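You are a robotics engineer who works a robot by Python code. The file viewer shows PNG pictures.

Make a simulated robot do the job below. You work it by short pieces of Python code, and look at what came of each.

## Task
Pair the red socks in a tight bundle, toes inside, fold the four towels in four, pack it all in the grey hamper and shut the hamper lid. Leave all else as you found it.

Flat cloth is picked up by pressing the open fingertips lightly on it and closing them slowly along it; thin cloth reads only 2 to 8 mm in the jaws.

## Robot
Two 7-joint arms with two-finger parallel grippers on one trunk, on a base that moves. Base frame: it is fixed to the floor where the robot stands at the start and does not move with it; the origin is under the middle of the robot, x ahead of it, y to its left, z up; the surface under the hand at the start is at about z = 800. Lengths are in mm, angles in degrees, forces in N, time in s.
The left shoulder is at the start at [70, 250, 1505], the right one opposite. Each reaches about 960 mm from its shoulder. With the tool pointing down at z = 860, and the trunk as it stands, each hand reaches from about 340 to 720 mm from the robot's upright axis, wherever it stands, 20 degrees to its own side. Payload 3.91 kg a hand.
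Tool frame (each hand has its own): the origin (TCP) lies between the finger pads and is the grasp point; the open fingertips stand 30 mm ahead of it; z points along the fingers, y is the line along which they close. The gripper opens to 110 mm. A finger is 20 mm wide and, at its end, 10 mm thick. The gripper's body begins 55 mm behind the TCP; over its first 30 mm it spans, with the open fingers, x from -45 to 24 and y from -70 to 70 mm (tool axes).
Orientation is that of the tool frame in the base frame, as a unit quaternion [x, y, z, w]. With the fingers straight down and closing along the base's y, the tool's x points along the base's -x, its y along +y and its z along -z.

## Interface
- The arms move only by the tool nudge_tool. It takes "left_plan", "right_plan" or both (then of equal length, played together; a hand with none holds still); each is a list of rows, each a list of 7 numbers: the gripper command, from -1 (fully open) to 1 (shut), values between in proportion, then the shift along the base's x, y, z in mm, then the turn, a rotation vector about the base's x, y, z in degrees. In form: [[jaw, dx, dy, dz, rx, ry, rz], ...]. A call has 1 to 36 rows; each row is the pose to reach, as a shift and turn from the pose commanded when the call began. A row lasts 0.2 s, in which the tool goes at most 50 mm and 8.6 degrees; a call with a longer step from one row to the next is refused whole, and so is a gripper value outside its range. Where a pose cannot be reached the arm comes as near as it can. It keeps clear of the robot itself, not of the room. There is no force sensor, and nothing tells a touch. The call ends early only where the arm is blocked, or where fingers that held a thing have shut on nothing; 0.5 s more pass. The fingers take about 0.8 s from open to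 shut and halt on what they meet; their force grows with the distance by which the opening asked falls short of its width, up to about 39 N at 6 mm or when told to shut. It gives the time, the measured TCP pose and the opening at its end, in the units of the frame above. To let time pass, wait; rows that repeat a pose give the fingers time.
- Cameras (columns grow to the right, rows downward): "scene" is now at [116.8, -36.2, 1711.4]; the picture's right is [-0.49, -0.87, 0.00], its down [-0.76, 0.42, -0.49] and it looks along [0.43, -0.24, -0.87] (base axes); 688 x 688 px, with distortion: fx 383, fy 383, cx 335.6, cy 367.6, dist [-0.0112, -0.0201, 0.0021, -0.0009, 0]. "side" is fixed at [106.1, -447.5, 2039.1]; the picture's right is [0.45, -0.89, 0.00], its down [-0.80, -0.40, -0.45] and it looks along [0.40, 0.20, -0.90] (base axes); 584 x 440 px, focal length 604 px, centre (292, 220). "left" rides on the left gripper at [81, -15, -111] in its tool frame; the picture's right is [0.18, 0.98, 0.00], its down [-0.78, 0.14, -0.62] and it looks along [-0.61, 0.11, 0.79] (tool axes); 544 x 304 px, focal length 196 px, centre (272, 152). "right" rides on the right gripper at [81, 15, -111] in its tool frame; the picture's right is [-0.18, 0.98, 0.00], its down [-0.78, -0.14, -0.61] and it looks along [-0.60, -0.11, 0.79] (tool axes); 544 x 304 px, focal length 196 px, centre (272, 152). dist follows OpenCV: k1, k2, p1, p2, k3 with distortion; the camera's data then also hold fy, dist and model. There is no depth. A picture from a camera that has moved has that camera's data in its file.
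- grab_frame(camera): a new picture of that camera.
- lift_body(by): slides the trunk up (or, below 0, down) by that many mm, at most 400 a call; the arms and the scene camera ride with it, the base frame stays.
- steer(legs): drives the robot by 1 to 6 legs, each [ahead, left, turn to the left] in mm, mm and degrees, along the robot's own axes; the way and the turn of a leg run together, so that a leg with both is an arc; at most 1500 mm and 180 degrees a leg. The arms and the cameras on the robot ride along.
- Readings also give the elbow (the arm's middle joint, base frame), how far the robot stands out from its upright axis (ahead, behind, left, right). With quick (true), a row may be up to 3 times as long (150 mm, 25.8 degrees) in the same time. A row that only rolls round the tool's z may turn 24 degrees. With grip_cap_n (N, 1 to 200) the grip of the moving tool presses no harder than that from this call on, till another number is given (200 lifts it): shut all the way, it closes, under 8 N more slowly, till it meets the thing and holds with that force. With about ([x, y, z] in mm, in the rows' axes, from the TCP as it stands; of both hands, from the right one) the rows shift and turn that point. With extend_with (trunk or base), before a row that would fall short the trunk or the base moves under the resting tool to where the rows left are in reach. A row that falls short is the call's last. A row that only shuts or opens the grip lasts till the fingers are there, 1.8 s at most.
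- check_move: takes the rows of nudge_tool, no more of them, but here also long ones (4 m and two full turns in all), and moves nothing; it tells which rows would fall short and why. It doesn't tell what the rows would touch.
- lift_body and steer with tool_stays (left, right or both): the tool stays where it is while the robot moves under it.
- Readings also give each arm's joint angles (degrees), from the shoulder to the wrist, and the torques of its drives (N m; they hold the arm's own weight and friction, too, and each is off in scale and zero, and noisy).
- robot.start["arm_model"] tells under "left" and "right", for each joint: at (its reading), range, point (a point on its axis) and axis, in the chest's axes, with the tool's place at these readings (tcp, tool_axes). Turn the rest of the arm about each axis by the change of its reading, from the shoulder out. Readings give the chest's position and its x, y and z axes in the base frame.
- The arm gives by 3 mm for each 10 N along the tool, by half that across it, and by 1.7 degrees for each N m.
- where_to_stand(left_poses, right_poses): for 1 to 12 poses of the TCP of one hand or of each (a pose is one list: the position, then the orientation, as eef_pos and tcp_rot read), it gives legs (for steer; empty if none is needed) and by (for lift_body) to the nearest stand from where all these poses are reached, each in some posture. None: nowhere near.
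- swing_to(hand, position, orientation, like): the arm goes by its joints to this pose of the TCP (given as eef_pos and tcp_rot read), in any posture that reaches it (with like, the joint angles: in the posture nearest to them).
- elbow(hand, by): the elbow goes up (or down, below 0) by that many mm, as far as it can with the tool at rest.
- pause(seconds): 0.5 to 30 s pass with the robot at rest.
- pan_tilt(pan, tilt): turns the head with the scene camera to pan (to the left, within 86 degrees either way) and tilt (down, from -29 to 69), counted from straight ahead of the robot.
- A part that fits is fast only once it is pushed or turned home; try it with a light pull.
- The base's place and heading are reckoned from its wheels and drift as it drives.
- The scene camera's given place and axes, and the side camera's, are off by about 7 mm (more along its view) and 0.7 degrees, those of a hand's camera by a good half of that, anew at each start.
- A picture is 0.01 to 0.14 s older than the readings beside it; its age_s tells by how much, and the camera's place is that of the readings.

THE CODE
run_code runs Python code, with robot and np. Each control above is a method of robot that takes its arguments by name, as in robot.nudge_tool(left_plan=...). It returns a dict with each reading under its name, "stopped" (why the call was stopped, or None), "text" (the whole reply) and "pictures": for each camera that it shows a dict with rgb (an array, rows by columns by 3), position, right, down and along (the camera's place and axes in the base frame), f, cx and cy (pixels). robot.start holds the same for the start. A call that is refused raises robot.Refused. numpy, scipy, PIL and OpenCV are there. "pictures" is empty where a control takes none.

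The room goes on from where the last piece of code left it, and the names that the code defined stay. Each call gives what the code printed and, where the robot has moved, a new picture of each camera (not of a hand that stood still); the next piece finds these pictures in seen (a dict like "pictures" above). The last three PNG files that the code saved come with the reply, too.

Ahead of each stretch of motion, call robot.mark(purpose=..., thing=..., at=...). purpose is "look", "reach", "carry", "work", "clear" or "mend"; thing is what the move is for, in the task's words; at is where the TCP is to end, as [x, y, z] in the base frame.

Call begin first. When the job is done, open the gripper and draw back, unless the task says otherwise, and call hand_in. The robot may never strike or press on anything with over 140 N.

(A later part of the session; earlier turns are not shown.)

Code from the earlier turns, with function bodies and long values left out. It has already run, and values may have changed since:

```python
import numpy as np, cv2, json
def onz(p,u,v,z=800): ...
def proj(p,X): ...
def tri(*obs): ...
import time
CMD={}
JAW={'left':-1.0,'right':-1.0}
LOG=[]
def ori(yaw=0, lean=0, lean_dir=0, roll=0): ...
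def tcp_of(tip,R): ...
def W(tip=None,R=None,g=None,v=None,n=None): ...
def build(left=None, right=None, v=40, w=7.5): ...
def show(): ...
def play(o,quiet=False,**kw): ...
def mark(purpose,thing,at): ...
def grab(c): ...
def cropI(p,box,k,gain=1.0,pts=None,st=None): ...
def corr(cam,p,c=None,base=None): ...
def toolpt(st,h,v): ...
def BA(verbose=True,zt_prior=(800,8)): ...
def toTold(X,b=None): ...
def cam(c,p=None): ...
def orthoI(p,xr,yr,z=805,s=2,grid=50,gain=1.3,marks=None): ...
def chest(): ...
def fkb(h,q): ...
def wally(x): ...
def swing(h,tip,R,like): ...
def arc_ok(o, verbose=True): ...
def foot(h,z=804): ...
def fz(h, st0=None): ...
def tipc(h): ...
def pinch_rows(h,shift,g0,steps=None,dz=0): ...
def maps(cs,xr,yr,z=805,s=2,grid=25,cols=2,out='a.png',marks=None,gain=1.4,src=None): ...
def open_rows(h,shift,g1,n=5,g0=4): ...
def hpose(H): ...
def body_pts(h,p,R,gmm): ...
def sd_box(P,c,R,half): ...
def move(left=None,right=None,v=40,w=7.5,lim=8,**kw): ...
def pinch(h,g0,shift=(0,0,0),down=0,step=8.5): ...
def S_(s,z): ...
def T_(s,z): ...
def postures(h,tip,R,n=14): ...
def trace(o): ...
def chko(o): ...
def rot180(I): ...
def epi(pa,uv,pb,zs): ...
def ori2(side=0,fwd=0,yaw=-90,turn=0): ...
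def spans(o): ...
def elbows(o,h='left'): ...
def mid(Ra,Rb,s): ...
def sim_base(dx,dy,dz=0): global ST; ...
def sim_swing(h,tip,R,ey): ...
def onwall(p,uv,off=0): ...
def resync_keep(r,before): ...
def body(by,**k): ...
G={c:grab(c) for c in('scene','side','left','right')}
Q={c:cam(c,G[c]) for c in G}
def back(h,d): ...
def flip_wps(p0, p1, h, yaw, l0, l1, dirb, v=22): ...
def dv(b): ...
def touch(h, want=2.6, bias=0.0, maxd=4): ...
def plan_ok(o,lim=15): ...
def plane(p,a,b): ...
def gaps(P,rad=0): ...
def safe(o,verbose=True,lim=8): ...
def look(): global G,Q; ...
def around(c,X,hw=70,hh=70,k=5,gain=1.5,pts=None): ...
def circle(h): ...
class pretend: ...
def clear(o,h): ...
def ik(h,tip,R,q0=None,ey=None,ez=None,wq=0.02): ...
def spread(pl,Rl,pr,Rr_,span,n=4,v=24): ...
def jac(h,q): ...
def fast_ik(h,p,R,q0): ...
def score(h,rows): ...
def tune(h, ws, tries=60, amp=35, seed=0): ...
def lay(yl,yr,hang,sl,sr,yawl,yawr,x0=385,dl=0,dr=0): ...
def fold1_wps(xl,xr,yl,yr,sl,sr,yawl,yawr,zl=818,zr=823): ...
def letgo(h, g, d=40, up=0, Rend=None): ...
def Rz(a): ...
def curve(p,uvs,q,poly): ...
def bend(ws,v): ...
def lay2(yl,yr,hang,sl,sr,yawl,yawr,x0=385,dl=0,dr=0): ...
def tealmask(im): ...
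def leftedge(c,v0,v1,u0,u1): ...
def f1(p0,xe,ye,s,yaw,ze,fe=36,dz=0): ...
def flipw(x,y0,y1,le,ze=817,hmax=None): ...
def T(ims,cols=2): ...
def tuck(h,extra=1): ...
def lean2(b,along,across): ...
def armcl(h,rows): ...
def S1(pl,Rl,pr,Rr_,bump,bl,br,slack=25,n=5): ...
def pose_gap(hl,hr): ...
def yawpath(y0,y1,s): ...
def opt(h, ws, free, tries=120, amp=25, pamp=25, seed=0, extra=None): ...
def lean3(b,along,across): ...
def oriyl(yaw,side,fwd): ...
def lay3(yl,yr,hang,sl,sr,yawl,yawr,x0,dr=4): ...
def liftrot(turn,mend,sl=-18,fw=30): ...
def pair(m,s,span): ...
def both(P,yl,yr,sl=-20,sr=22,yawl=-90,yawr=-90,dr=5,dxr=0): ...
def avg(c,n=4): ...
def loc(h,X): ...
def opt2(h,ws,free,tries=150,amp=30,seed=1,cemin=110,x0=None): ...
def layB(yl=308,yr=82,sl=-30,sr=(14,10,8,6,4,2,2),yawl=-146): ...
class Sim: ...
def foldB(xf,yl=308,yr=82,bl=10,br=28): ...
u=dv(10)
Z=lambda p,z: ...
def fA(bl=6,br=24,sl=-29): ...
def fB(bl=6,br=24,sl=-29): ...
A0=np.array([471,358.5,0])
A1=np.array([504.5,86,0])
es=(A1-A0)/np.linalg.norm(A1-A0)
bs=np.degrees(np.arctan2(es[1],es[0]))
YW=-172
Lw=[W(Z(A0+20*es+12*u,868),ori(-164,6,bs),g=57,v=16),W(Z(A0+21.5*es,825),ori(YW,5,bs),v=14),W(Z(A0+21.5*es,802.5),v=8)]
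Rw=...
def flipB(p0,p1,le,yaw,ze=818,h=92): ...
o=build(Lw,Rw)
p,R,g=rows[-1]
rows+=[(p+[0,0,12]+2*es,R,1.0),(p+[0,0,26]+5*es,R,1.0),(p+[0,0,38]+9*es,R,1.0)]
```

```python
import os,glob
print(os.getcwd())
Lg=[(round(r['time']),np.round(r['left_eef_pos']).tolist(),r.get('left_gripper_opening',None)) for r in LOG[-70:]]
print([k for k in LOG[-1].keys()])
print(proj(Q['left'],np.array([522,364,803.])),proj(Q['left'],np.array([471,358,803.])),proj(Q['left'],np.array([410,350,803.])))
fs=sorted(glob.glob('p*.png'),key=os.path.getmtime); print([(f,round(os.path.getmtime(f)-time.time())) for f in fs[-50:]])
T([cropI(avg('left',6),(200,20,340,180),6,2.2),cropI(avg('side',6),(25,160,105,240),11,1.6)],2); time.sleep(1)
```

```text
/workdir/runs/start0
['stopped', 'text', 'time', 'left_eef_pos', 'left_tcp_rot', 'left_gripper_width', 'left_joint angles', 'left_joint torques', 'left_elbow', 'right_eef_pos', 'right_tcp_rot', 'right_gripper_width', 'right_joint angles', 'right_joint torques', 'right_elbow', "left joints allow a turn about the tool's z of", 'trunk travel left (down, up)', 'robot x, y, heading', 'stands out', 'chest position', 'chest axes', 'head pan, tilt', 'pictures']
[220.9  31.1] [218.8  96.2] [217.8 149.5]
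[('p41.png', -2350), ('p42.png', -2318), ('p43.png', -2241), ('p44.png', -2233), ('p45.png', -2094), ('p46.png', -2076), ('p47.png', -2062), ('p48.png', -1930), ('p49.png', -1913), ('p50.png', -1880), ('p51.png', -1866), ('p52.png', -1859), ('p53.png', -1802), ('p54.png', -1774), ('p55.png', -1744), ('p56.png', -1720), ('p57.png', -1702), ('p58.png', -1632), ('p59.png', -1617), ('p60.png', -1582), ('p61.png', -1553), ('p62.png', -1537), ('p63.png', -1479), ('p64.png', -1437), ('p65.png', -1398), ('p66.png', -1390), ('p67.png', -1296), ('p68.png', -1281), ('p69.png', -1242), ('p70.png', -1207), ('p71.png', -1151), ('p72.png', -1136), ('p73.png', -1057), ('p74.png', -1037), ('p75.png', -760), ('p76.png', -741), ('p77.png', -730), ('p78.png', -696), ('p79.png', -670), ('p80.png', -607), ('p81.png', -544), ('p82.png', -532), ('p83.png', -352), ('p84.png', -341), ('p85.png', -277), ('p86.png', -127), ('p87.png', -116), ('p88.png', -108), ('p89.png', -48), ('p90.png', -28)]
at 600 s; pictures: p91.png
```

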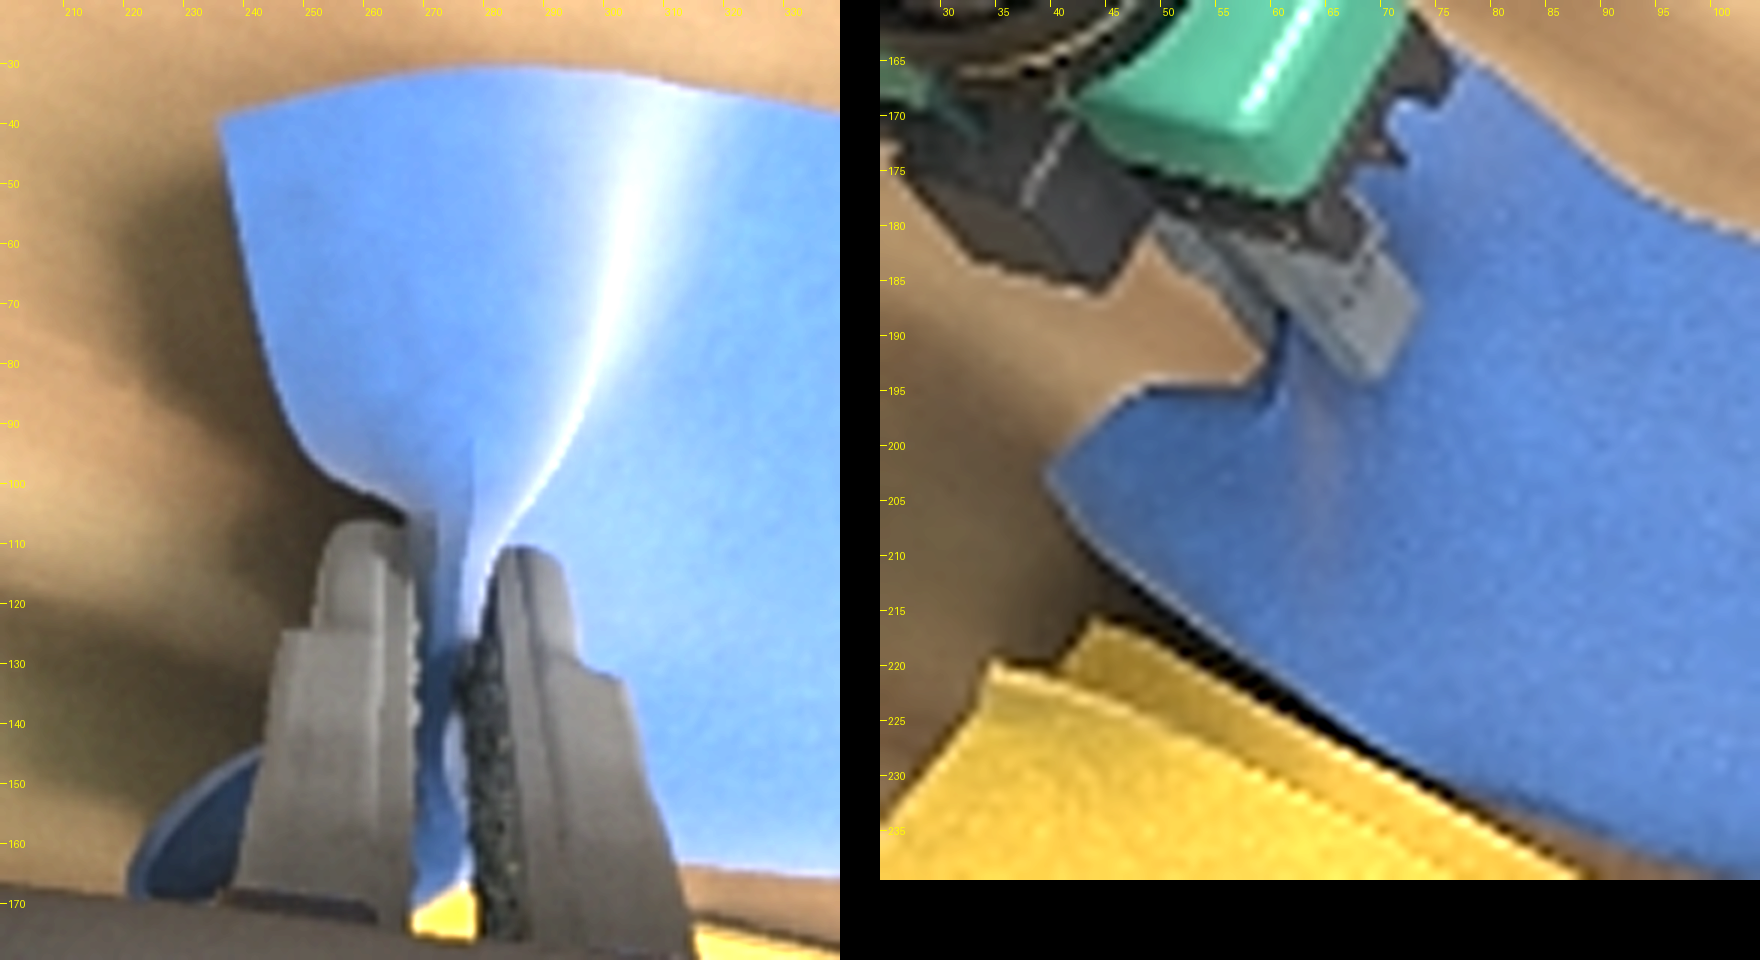

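```python
print([(round(r['time']),round(r['left_gripper_width'],1),np.round(r['left_eef_pos']).astype(int).tolist()) for r in LOG if 6<r['left_gripper_width']<15 and r['time']>300])
from PIL import Image, ImageDraw
ims=[]
for i in range(56,72):
    im=Image.open('p%d.png'%i).convert('RGB'); im.thumbnail((440,330)); ImageDraw.Draw(im).text((5,5),'p%d'%i,fill=(255,255,255)); ims.append(im)
T(ims,4); time.sleep(1)
```

```text
[(300, 7.8, [515, 284, 833]), (301, 7.1, [512, 280, 864]), (304, 7.1, [513, 168, 920]), (307, 7.1, [512, 90, 844]), (462, 7.4, [431, 134, 832]), (467, 7.1, [401, 251, 1111]), (471, 6.8, [392, 316, 1106]), (476, 6.8, [599, 330, 956]), (480, 6.8, [290, 326, 949]), (482, 6.8, [194, 325, 932]), (485, 6.8, [384, 326, 843]), (600, 8.4, [477, 312, 866])]
at 600 s; pictures: p92.png
```

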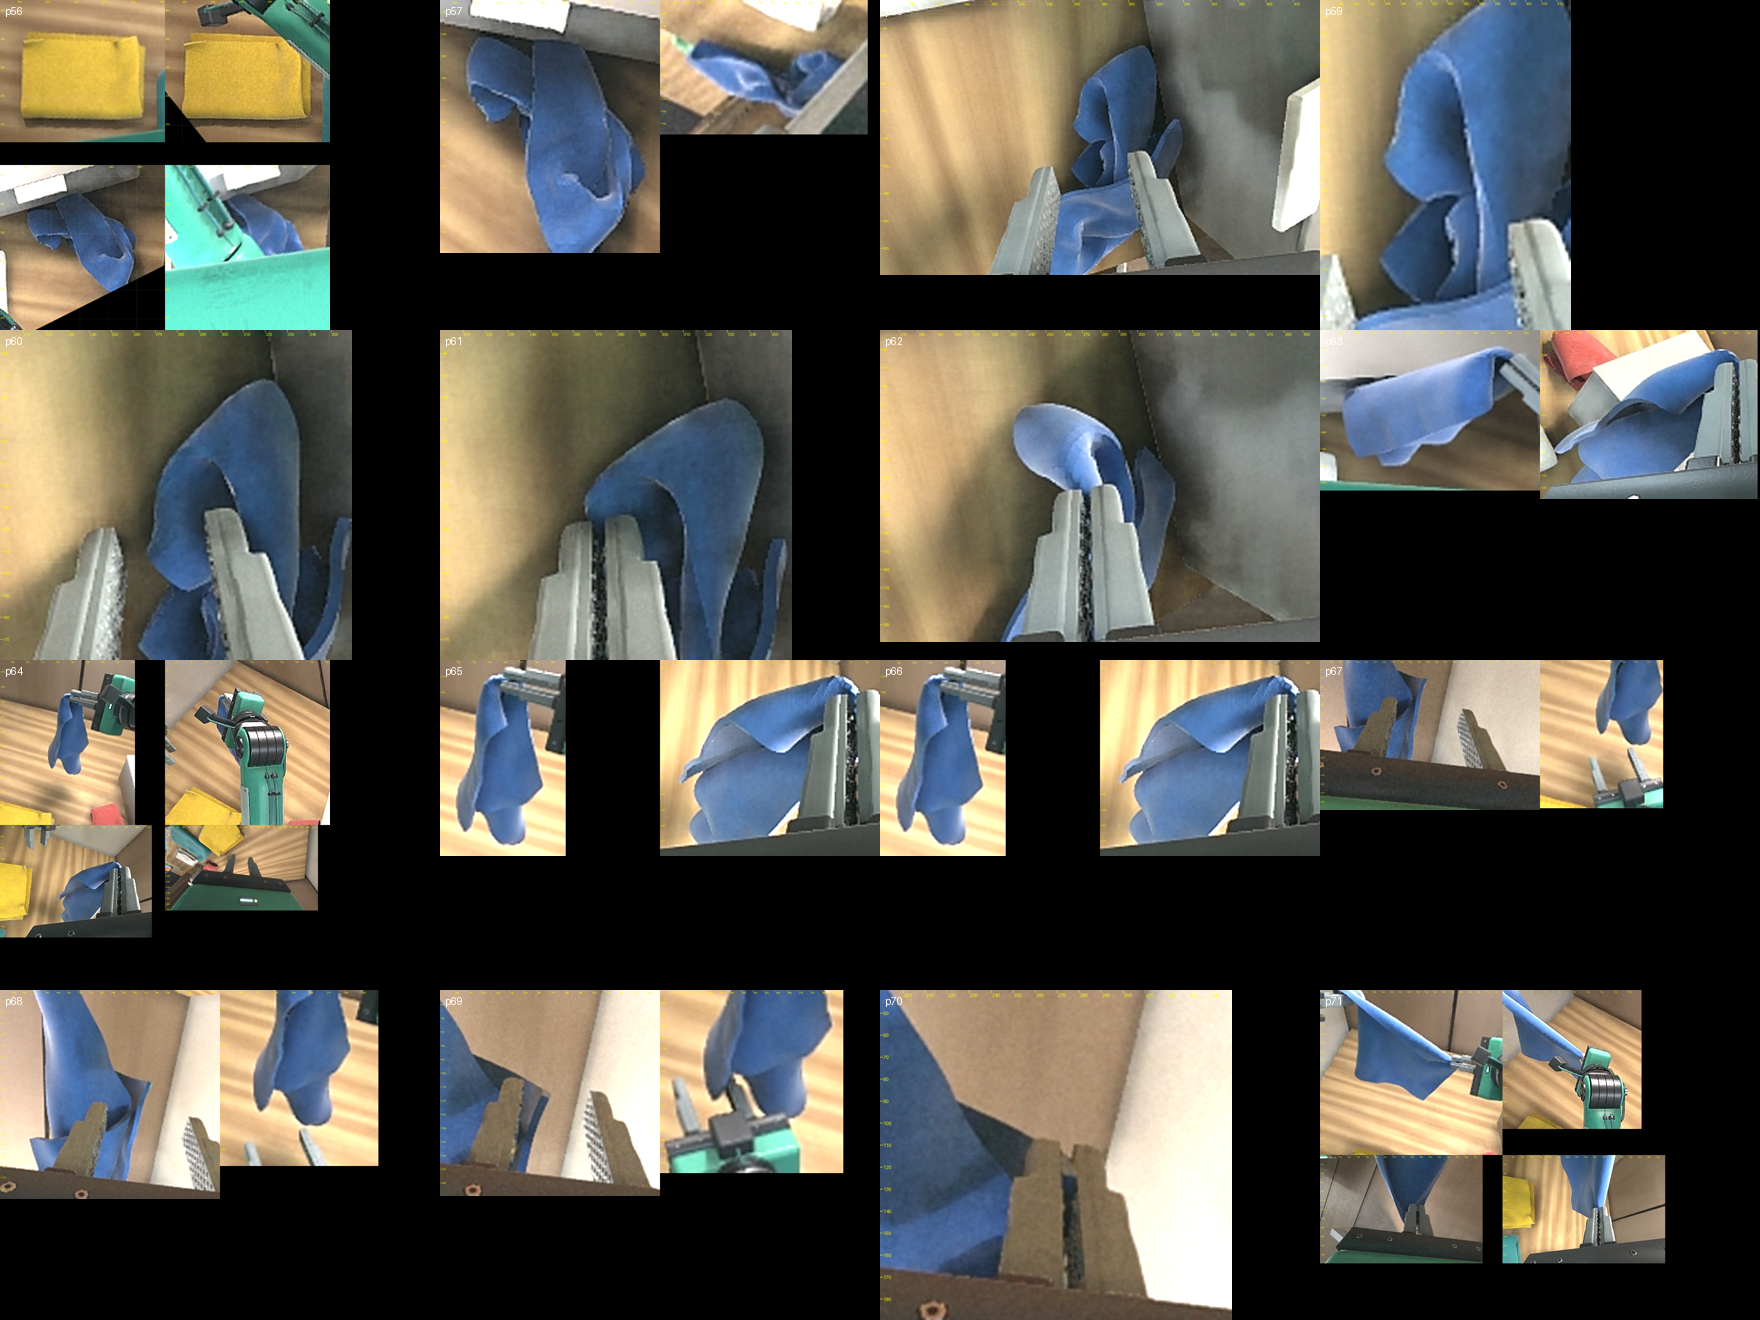

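```python
c1=onz(Q['side'],147.5,253.5,807); c2=onz(Q['side'],170,200.5,807); print(c1,c2)
T([orthoI(Q['scene'],(380,620),(40,400),807,2.5,20,1.4),orthoI(Q['side'],(380,620),(40,400),807,2.5,20,1.4)],2); time.sleep(1)
```

```text
[438.6  77.  807. ] [573.6 102.7 807. ]
at 600 s; pictures: p93.png
```

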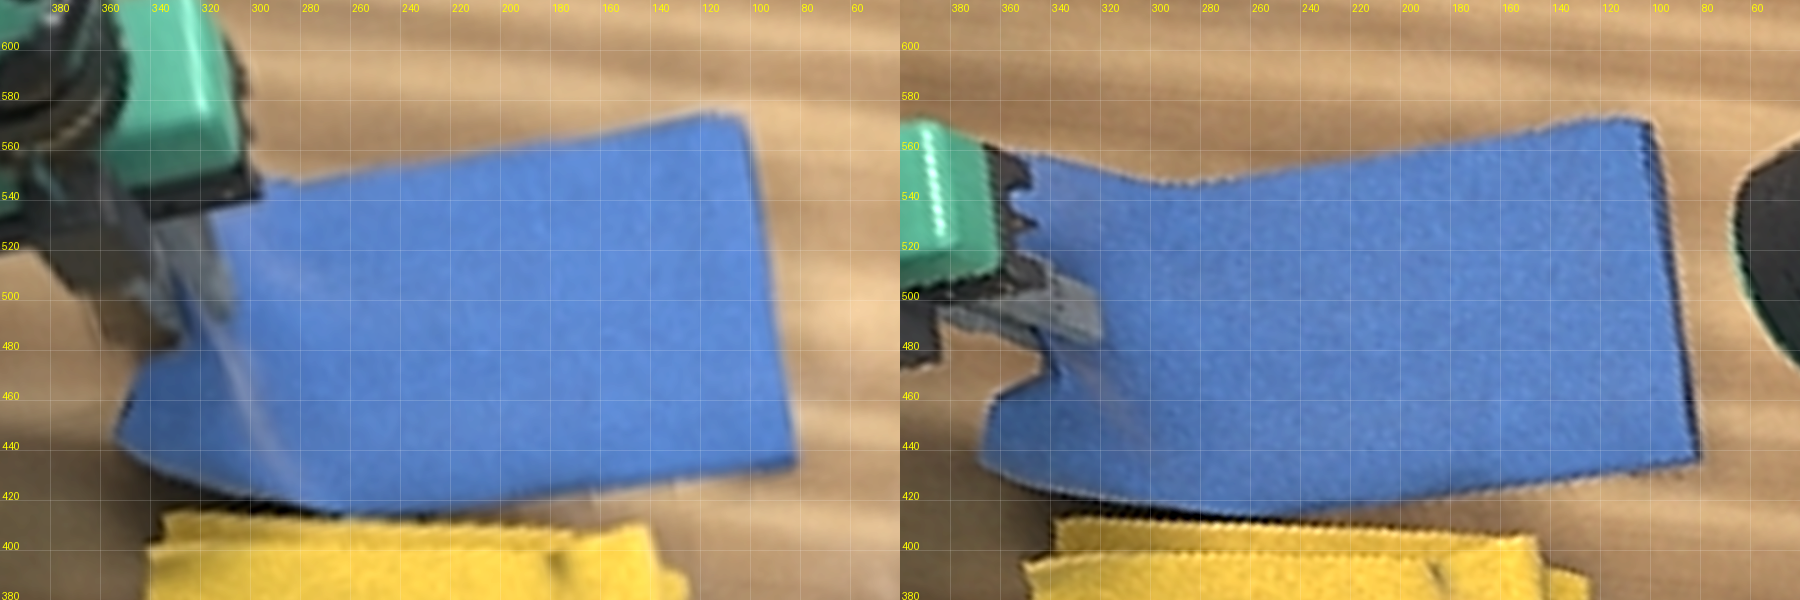

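```python
A1=np.array([504,91.5,0]); p0=Z(tipc('left'),0)-6*es; p1=A1-49*es
fw=flipB(p0,p1,37,YW,h=88)
o=build(left=fw[:-1])
if plan_ok(o): play(o)
look(); X=Z(p1,810)
T([around('scene',X,65,45,6,1.4),around('side',X,65,45,6,1.4),cropI(G['left'],(130,0,410,200),3,1.5),cropI(G['right'],(0,0,544,304),1,1.3)],2); time.sleep(1)
```

```text
left 10 rows; elbow end [ 228.5  241.5 1136.5] y range 241.0 437.0 ik err 0.0 q4 40.0 79.0 q6 -105.0 q7 -151.0 -133.0 {'elbow-sill': (37, 0)}
check: every row is in reach
rows 10 t 602.2 wall 4
left tip [497.  153.1 842.8] err [0.6 0.7 0.5] w 7.8 elb [228.9, 246.9, 1134.9] q [41.0, -11.7, -59.7, 41.6, 7.1, -101.0, -132.0]
right tip [ 520.3 -189.6 1012.4] err [0.3 0.3 0.4] w 40.3 elb [90.1, -297.1, 1041.0] q [4.4, 17.7, -11.6, 117.2, -6.7, -90.0, -69.6]
at 602 s; pictures: scene, left, side, p94.png
```

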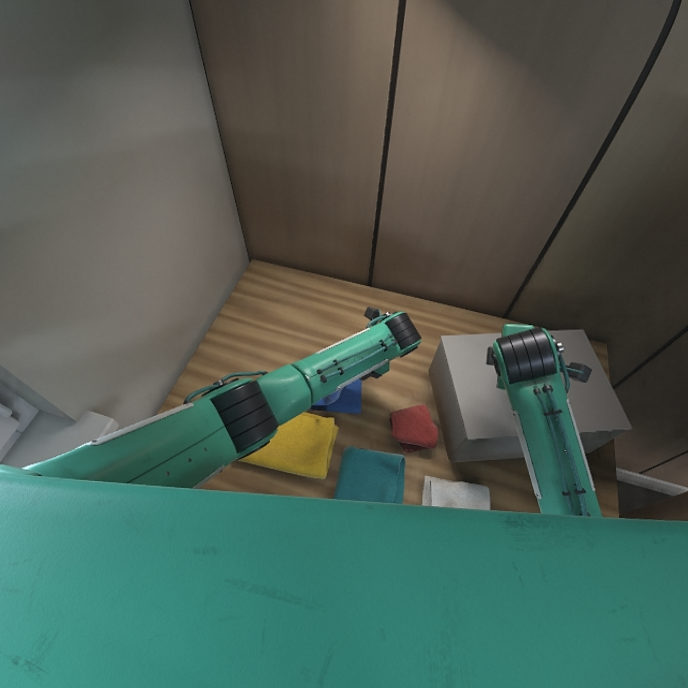

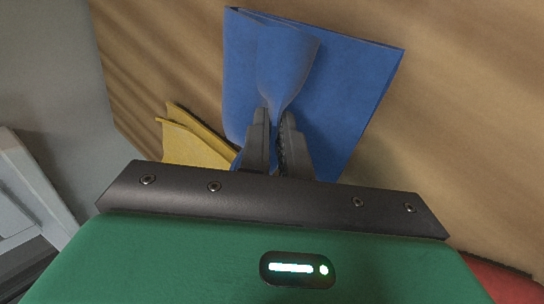

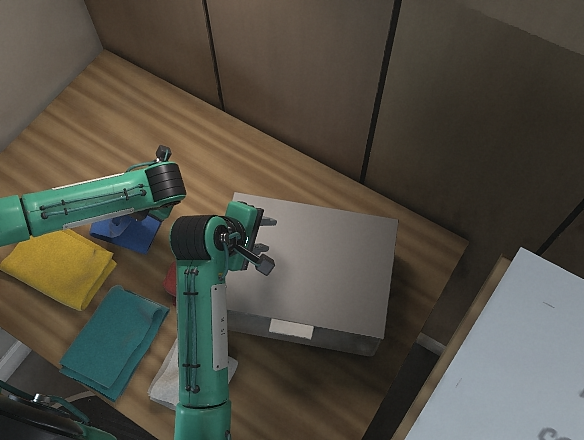

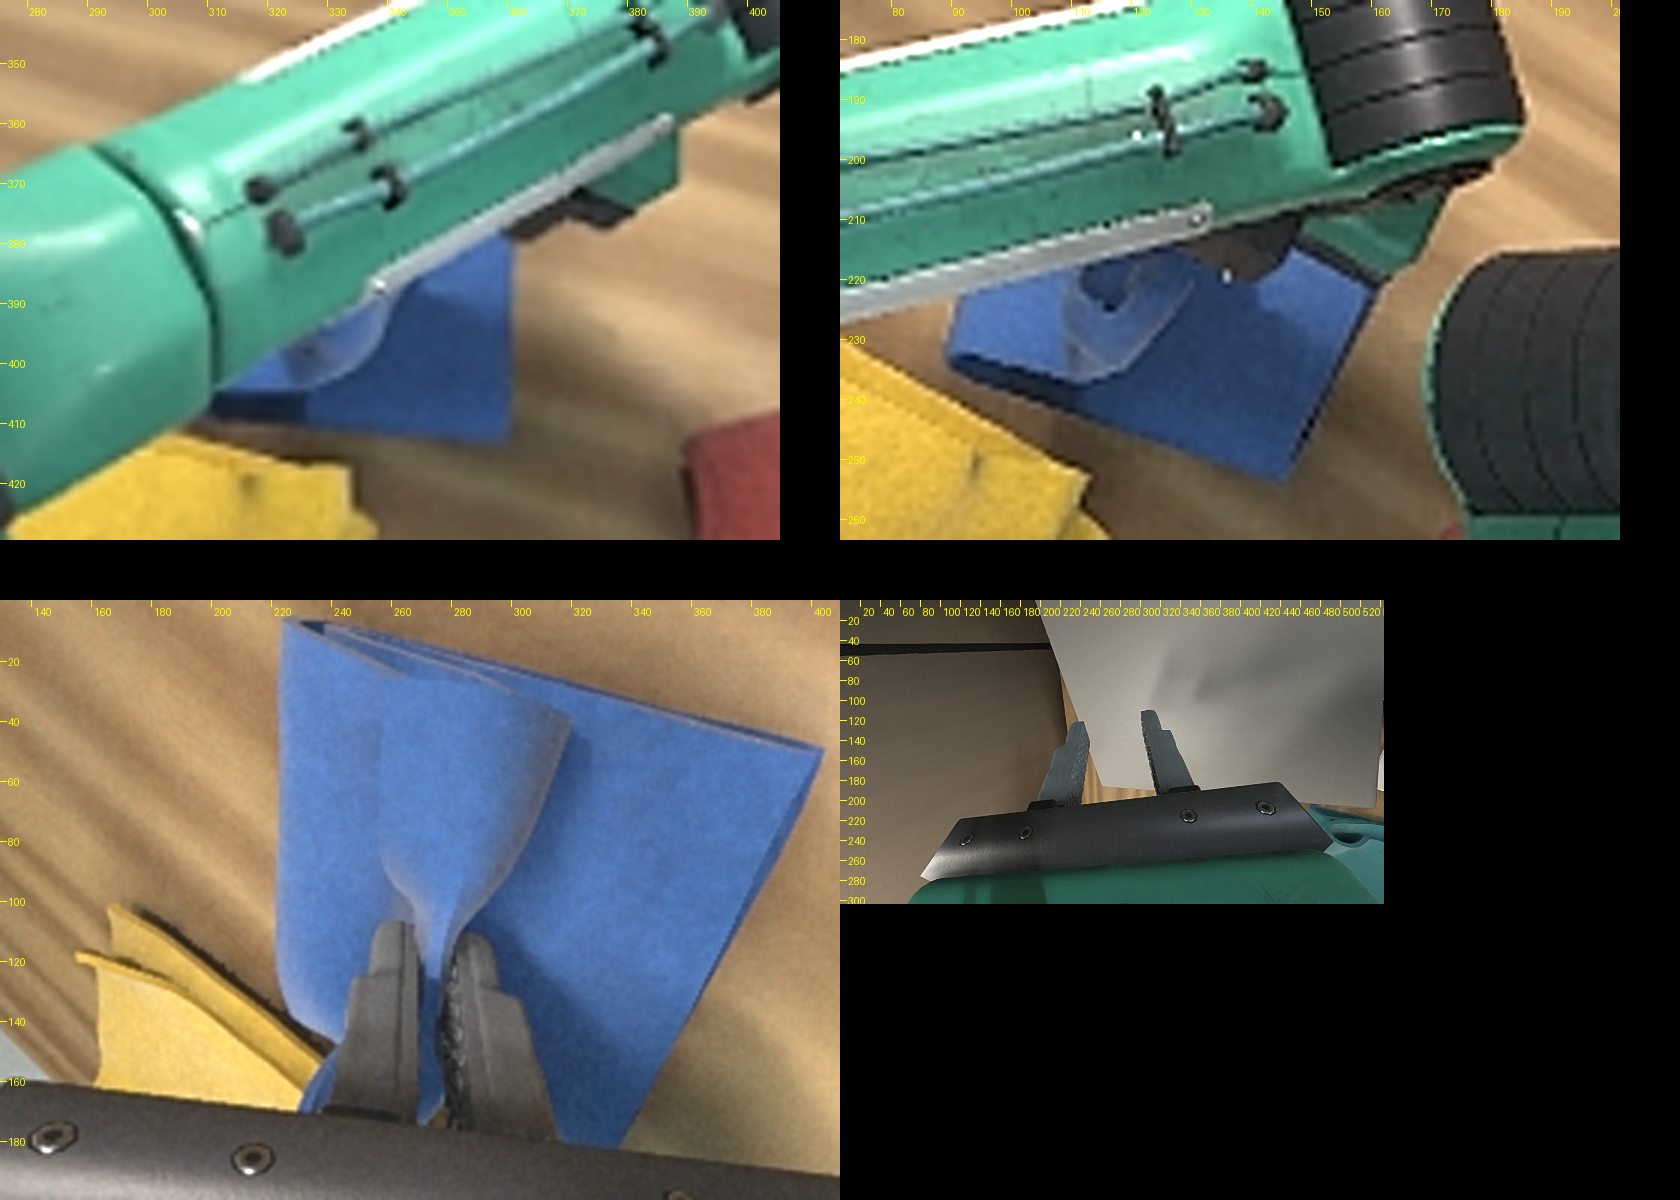

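```python
fa=onz(Q['left'],223.5,7,810); fb=onz(Q['left'],221.5,100,810); fc=onz(Q['side'],89,232,812); ca=onz(Q['left'],404,49,803)
print(fa,fb,fc,ca,onz(Q['side'],145.5,254,804))
for f in(fa,fb,fc): print(((A1-f)[:2]@es[:2]))
print(((A1-ca)[:2]@es[:2]))
print('flap edge',onz(Q['left'],257,60,825),'crease',onz(Q['left'],319,39,825))
```

```text
[547.8 253.6 810. ] [459.6 240.9 810. ] [423.  220.1 812. ] [571.3 103.2 803. ] [436.4  81.6 804. ]
155.55313005464293
153.69877451392213
137.50171519992801
3.4337924595159857
flap edge [526.6 195.9 825. ] crease [559.3 152.  825. ]
at 602 s; pictures: none, as the robot has not moved
```

```python
pf=Z(A1-46*es,818); Rf=ori(YW,39,bs+180); yv=Rf.apply([0,1,0]); yv=yv if yv[2]>0 else -yv
ws=[W(pf,Rf,v=13),W(pf+yv*(42-7.8)/2,g=42,n=3)]
o=build(left=ws)
if plan_ok(o): play(o)
look(); X=Z(p1,810)
T([around('scene',X,65,45,6,1.4),around('side',X,65,45,6,1.4),cropI(G['left'],(130,0,410,200),3,1.5)],2); time.sleep(1)
```

```text
left 6 rows; elbow end [ 262.2  217.  1180.3] y range 181.0 218.0 ik err 3.0 q4 16.0 30.0 q6 -96.0 q7 -130.0 -124.0 {'hand-table': (33, 2), 'arm-hamper': (44, 2)}
NOT SAFE
at 602 s; pictures: p95.png
```

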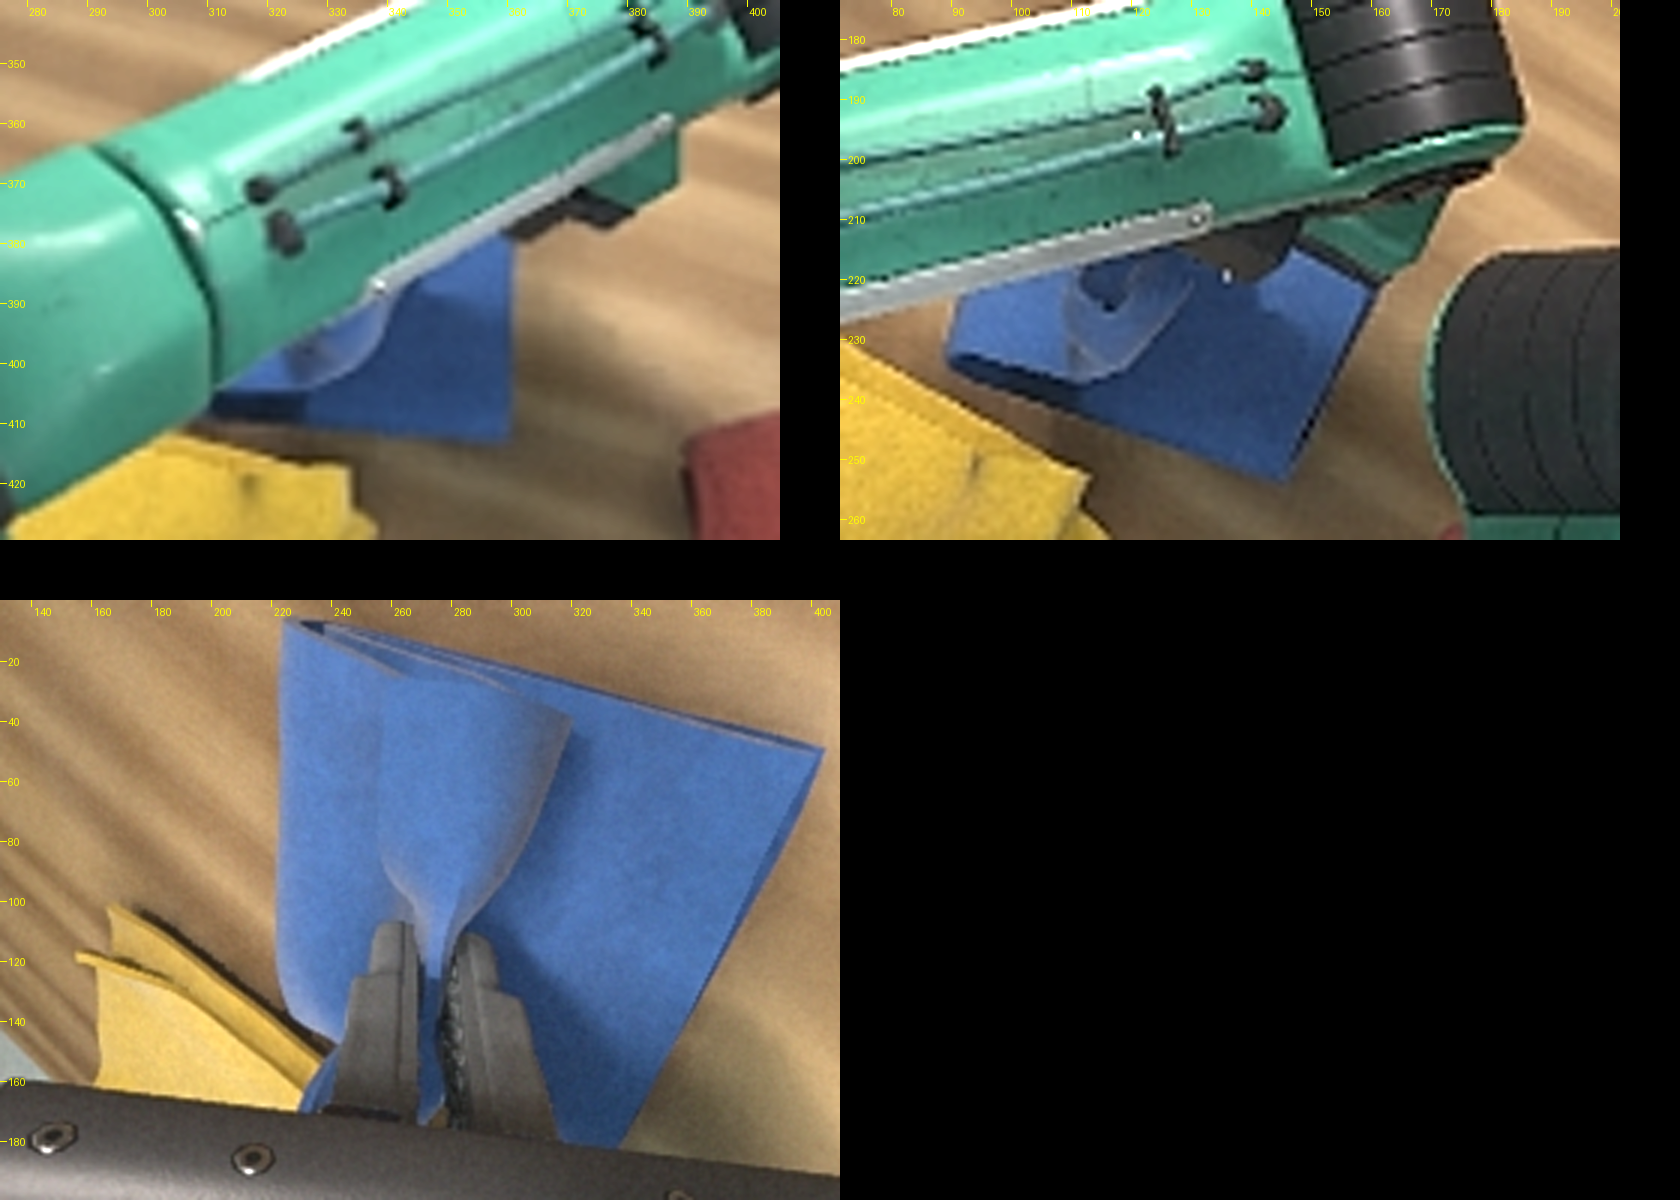

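```python
pf=Z(A1-47*es,818); Rf=ori(YW,34,bs+180); yv=Rf.apply([0,1,0]); yv=yv if yv[2]>0 else -yv
ws=[W(pf,Rf,v=13),W(pf+yv*(42-7.8)/2,g=42,n=3)]
o=build(left=ws)
if plan_ok(o): play(o)
look(); X=Z(p1,810)
T([around('scene',X,65,45,6,1.4),around('side',X,65,45,6,1.4),cropI(G['left'],(130,0,410,200),3,1.5)],2); time.sleep(1)
```

```text
left 6 rows; elbow end [ 251.6  249.3 1158. ] y range 217.0 249.0 ik err 0.0 q4 28.0 36.0 q6 -96.0 q7 -131.0 -126.0 {'hand-table': (43, 2)}
check: every row is in reach
rows 6 t 604.1 wall 3
left tip [496.8 152.7 827. ] err [ 0.5  0.6 -0.5] w 41.9 elb [238.2, 247.1, 1144.0] q [43.2, -11.8, -66.7, 37.7, 14.4, -97.4, -129.0]
right tip [ 520.8 -189.9 1012.1] err [ 0.8 -0.   0.1] w 40.3 elb [90.1, -297.1, 1041.0] q [4.4, 17.7, -11.6, 117.1, -6.7, -89.9, -69.7]
at 604 s; pictures: scene, left, side, p96.png
```

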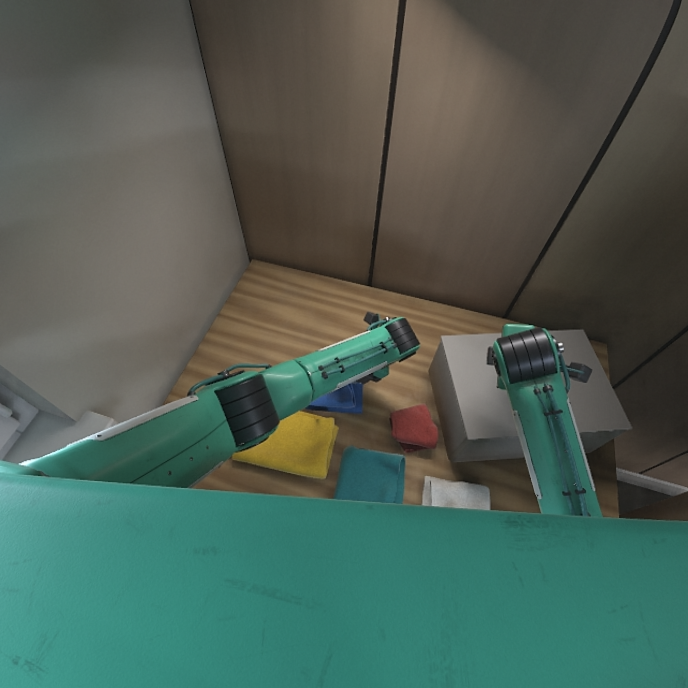

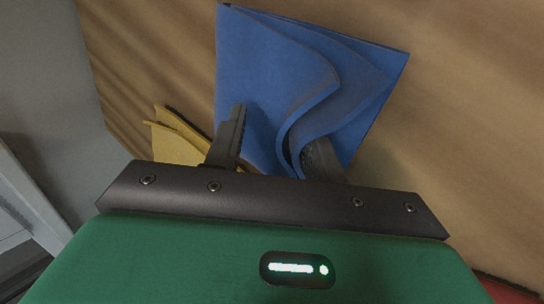

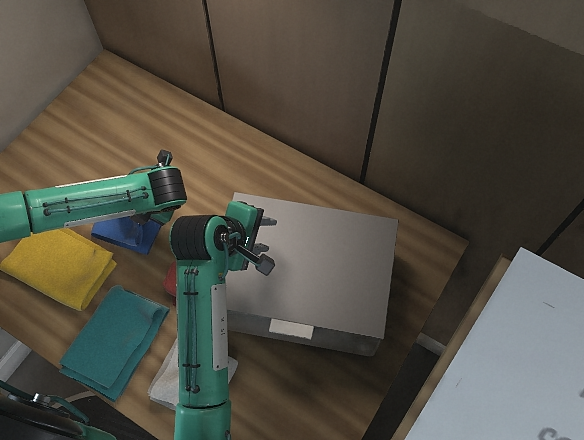

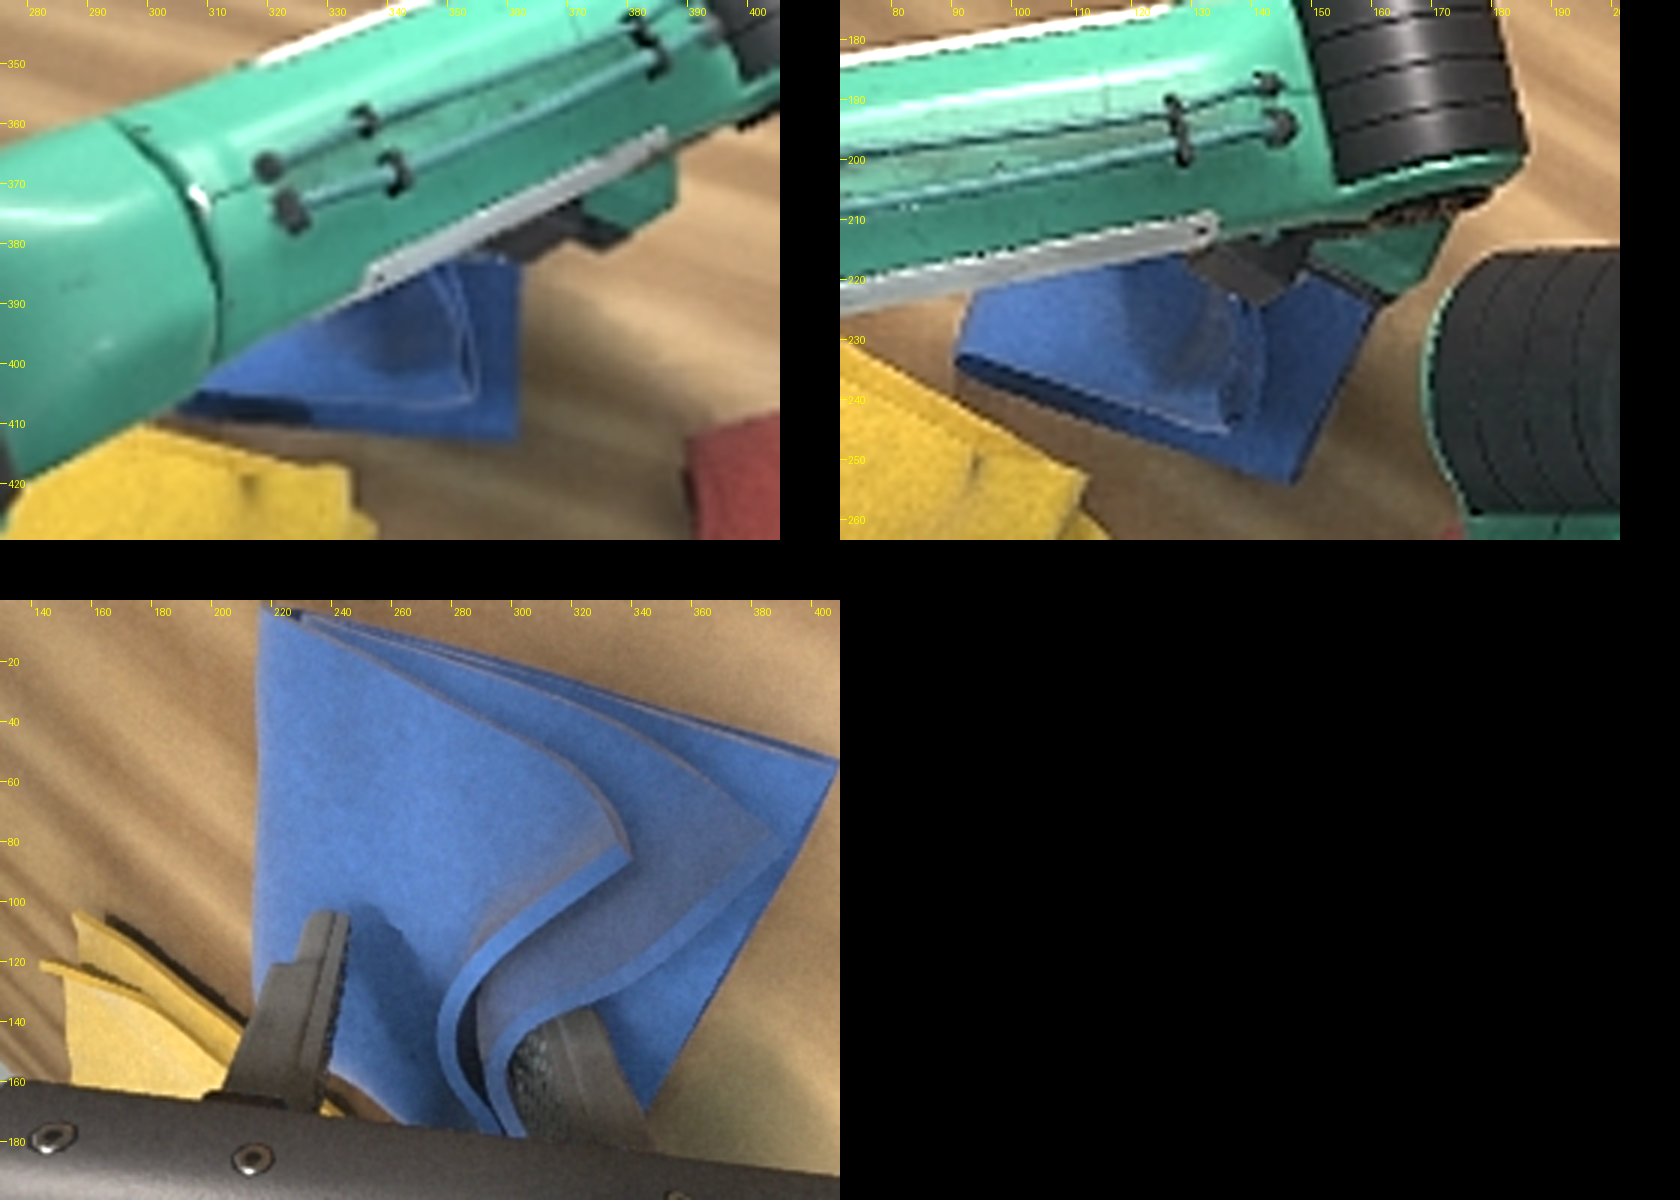

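```python
t0=tipc('left'); zv=Rf.apply([0,0,1])
ws=[W(t0-22*zv-5*yv,v=14),W(t0-52*zv-10*yv+[0,0,4],ori(YW,30,bs+180),v=20)]
o=build(left=ws)
mark('clear','blue towel: let go after the second fold',o['left'][-1][0]+[0,0,65])
if plan_ok(o) and play(o): body(65); show()
look(); X=Z(A1-68*es,810)
T([around('scene',X,55,45,6,1.4),around('side',X,55,45,6,1.4),cropI(G['left'],(130,0,410,200),3,1.5)],2); time.sleep(1)
```

```text
left 4 rows; elbow end [ 247.6  245.1 1154.2] y range 235.0 245.0 ik err 0.0 q4 36.0 43.0 q6 -101.0 q7 -129.0 -128.0 {}
check: every row is in reach
rows 4 t 606.2 wall 2
left tip [501.6 115.7 869.6] err [0.6 0.5 0.4] w 41.9 elb [242.9, 246.0, 1149.0] q [44.2, -12.0, -64.6, 44.7, 16.0, -102.3, -128.3]
right tip [ 520.9 -190.5 1012.2] err [ 0.9 -0.6  0.2] w 40.3 elb [90.1, -297.1, 1041.0] q [4.4, 17.7, -11.6, 117.1, -6.7, -89.9, -69.6]
None [-74.1, 49.4, 1485.8]
left tip [500.9 115.3 933.9] err [-0.1  0.1 -0.3] w 41.9 elb [243.0, 247.0, 1214.0] q [44.2, -12.0, -64.9, 44.8, 16.3, -102.3, -128.1]
right tip [ 520.3 -191.  1075.9] err [ 0.3 -1.1 -1.1] w 40.3 elb [88.0, -295.1, 1106.1] q [4.2, 17.4, -11.3, 117.1, -6.9, -89.7, -70.0]
at 608 s; pictures: scene, right, left, side, p97.png
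```

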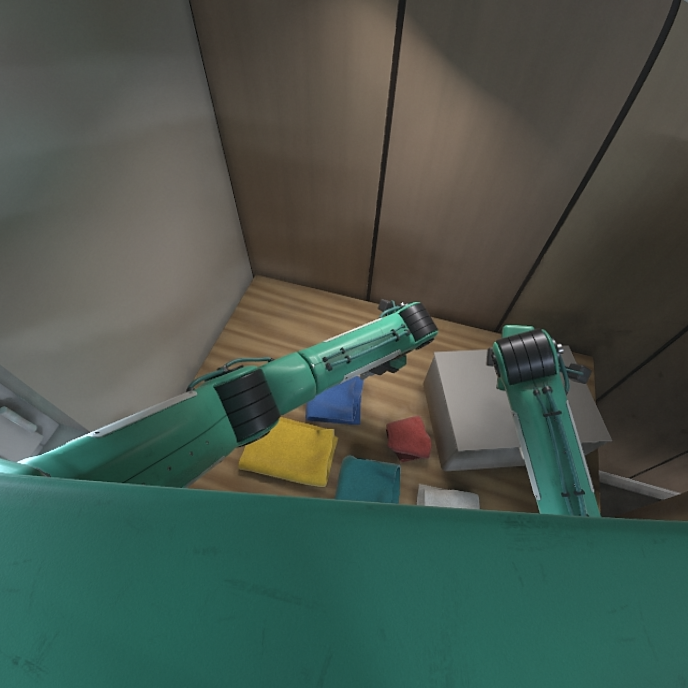

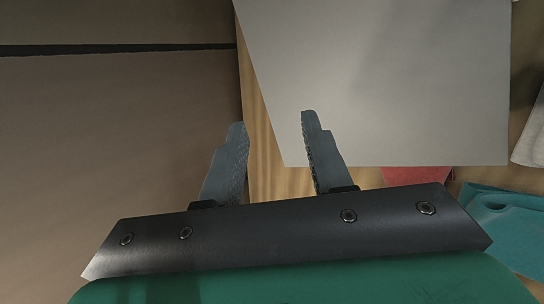

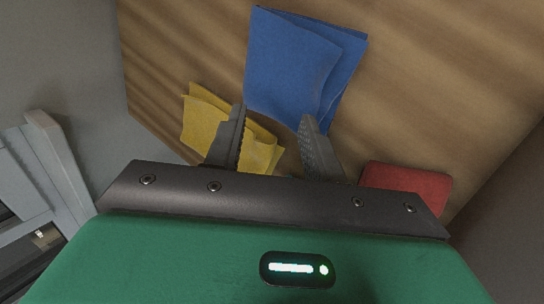

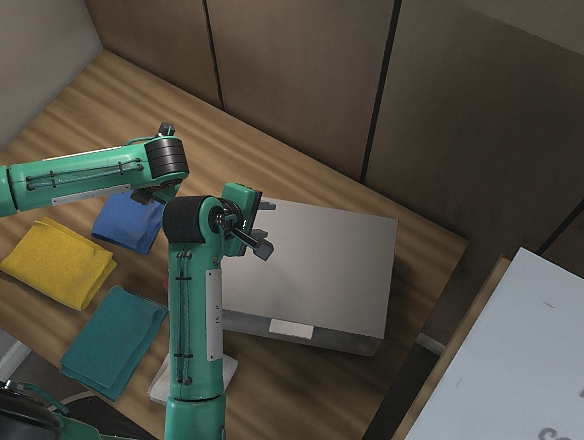

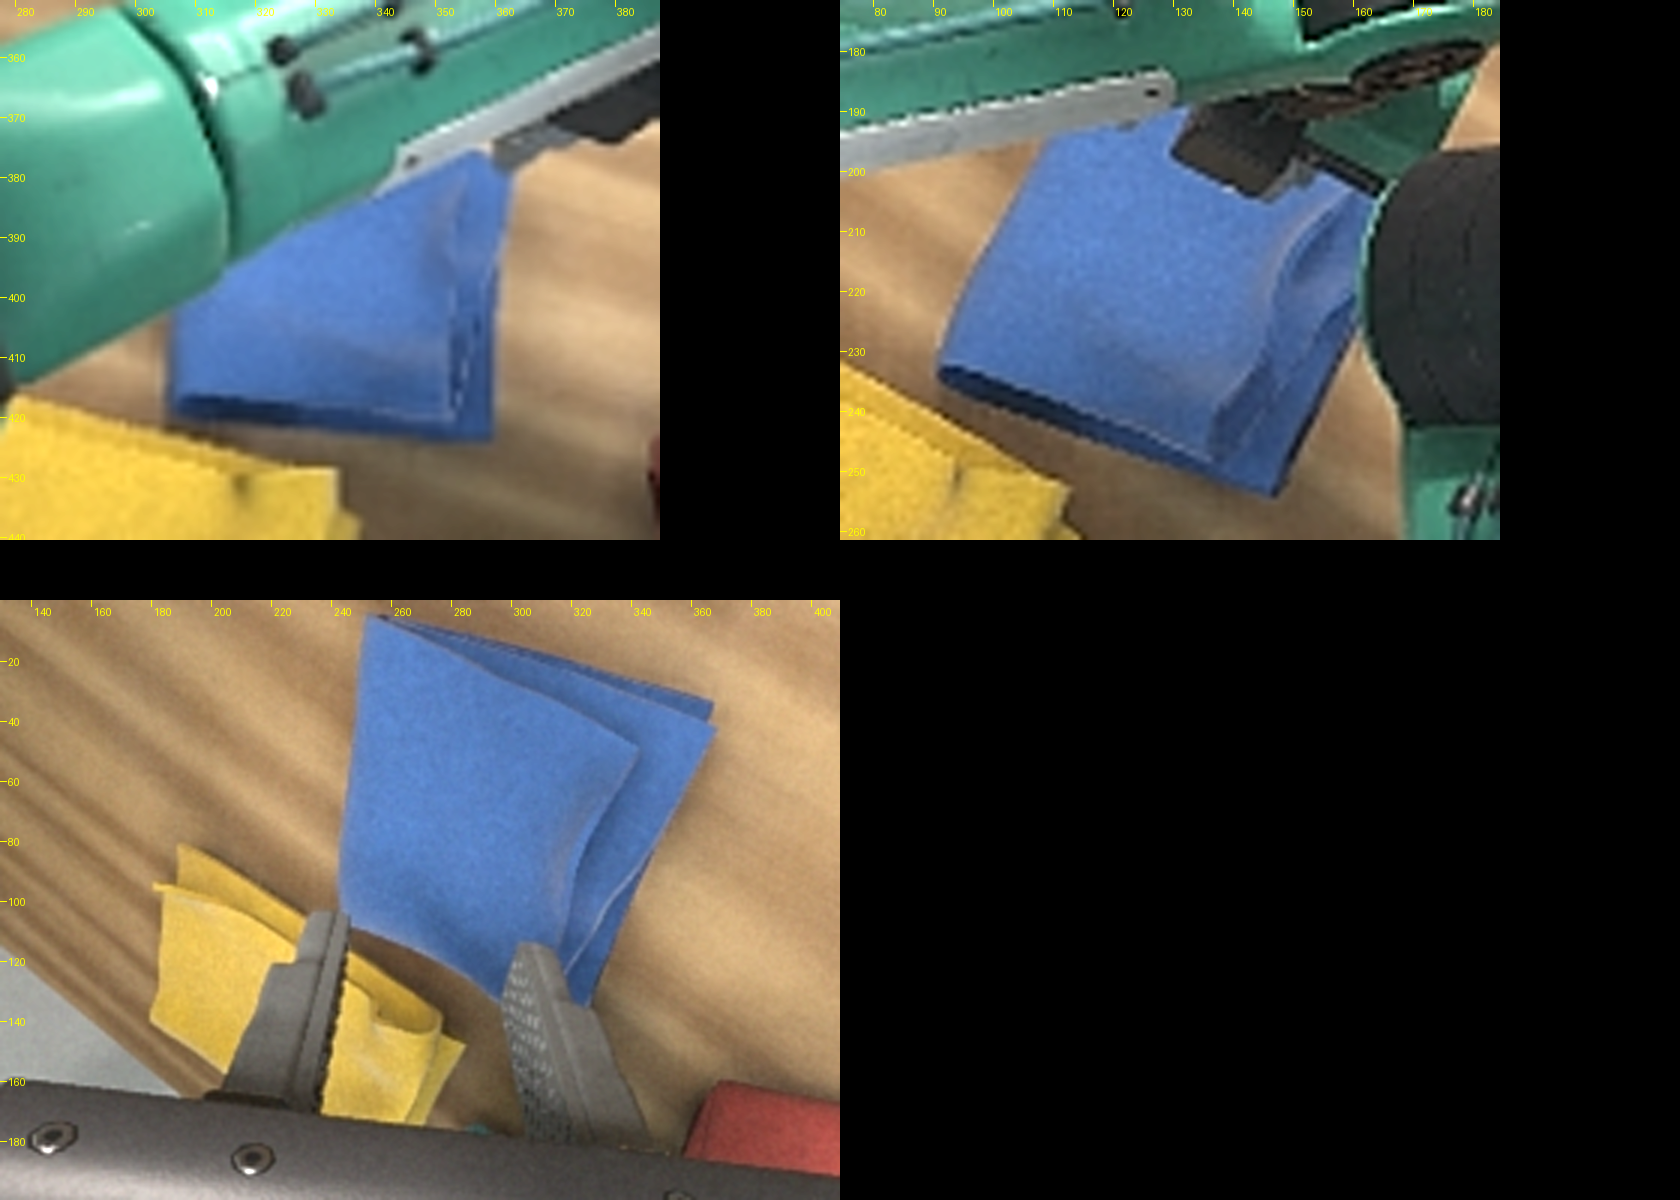

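```python
print('l2',onz(Q['left'],367,34,806),'l3',onz(Q['left'],368.5,43,813),'l4',onz(Q['left'],343,48.5,820),tri((Q['left'],343,48.5),(Q['side'],156.5,200.5)))
print('near low',onz(Q['side'],146.5,254,806),'near top',tri((Q['side'],137,248),(Q['scene'],353,420.5)))
print('fold',onz(Q['left'],252,5,812),tri((Q['side'],90.5,233),(Q['scene'],305.5,417)))
T([orthoI(Q['left'],(400,600),(60,270),812,3.5,20,1.4),orthoI(Q['side'],(400,600),(60,270),812,3.5,20,1.4)],2); time.sleep(1)
```

```text
l2 [571.1  98.4 806. ] l3 [565.   91.8 813. ] l4 [552. 112. 820.] (array([551.5, 113.2, 834.9]), [4.4, 4.4])
near low [436.8  78.8 806. ] near top (array([433.6,  96. , 826. ]), [0.7, 0.7])
fold [552.5 240.2 812. ] (array([422.6, 215.5, 812.6]), [0.4, 0.4])
at 608 s; pictures: p98.png
```

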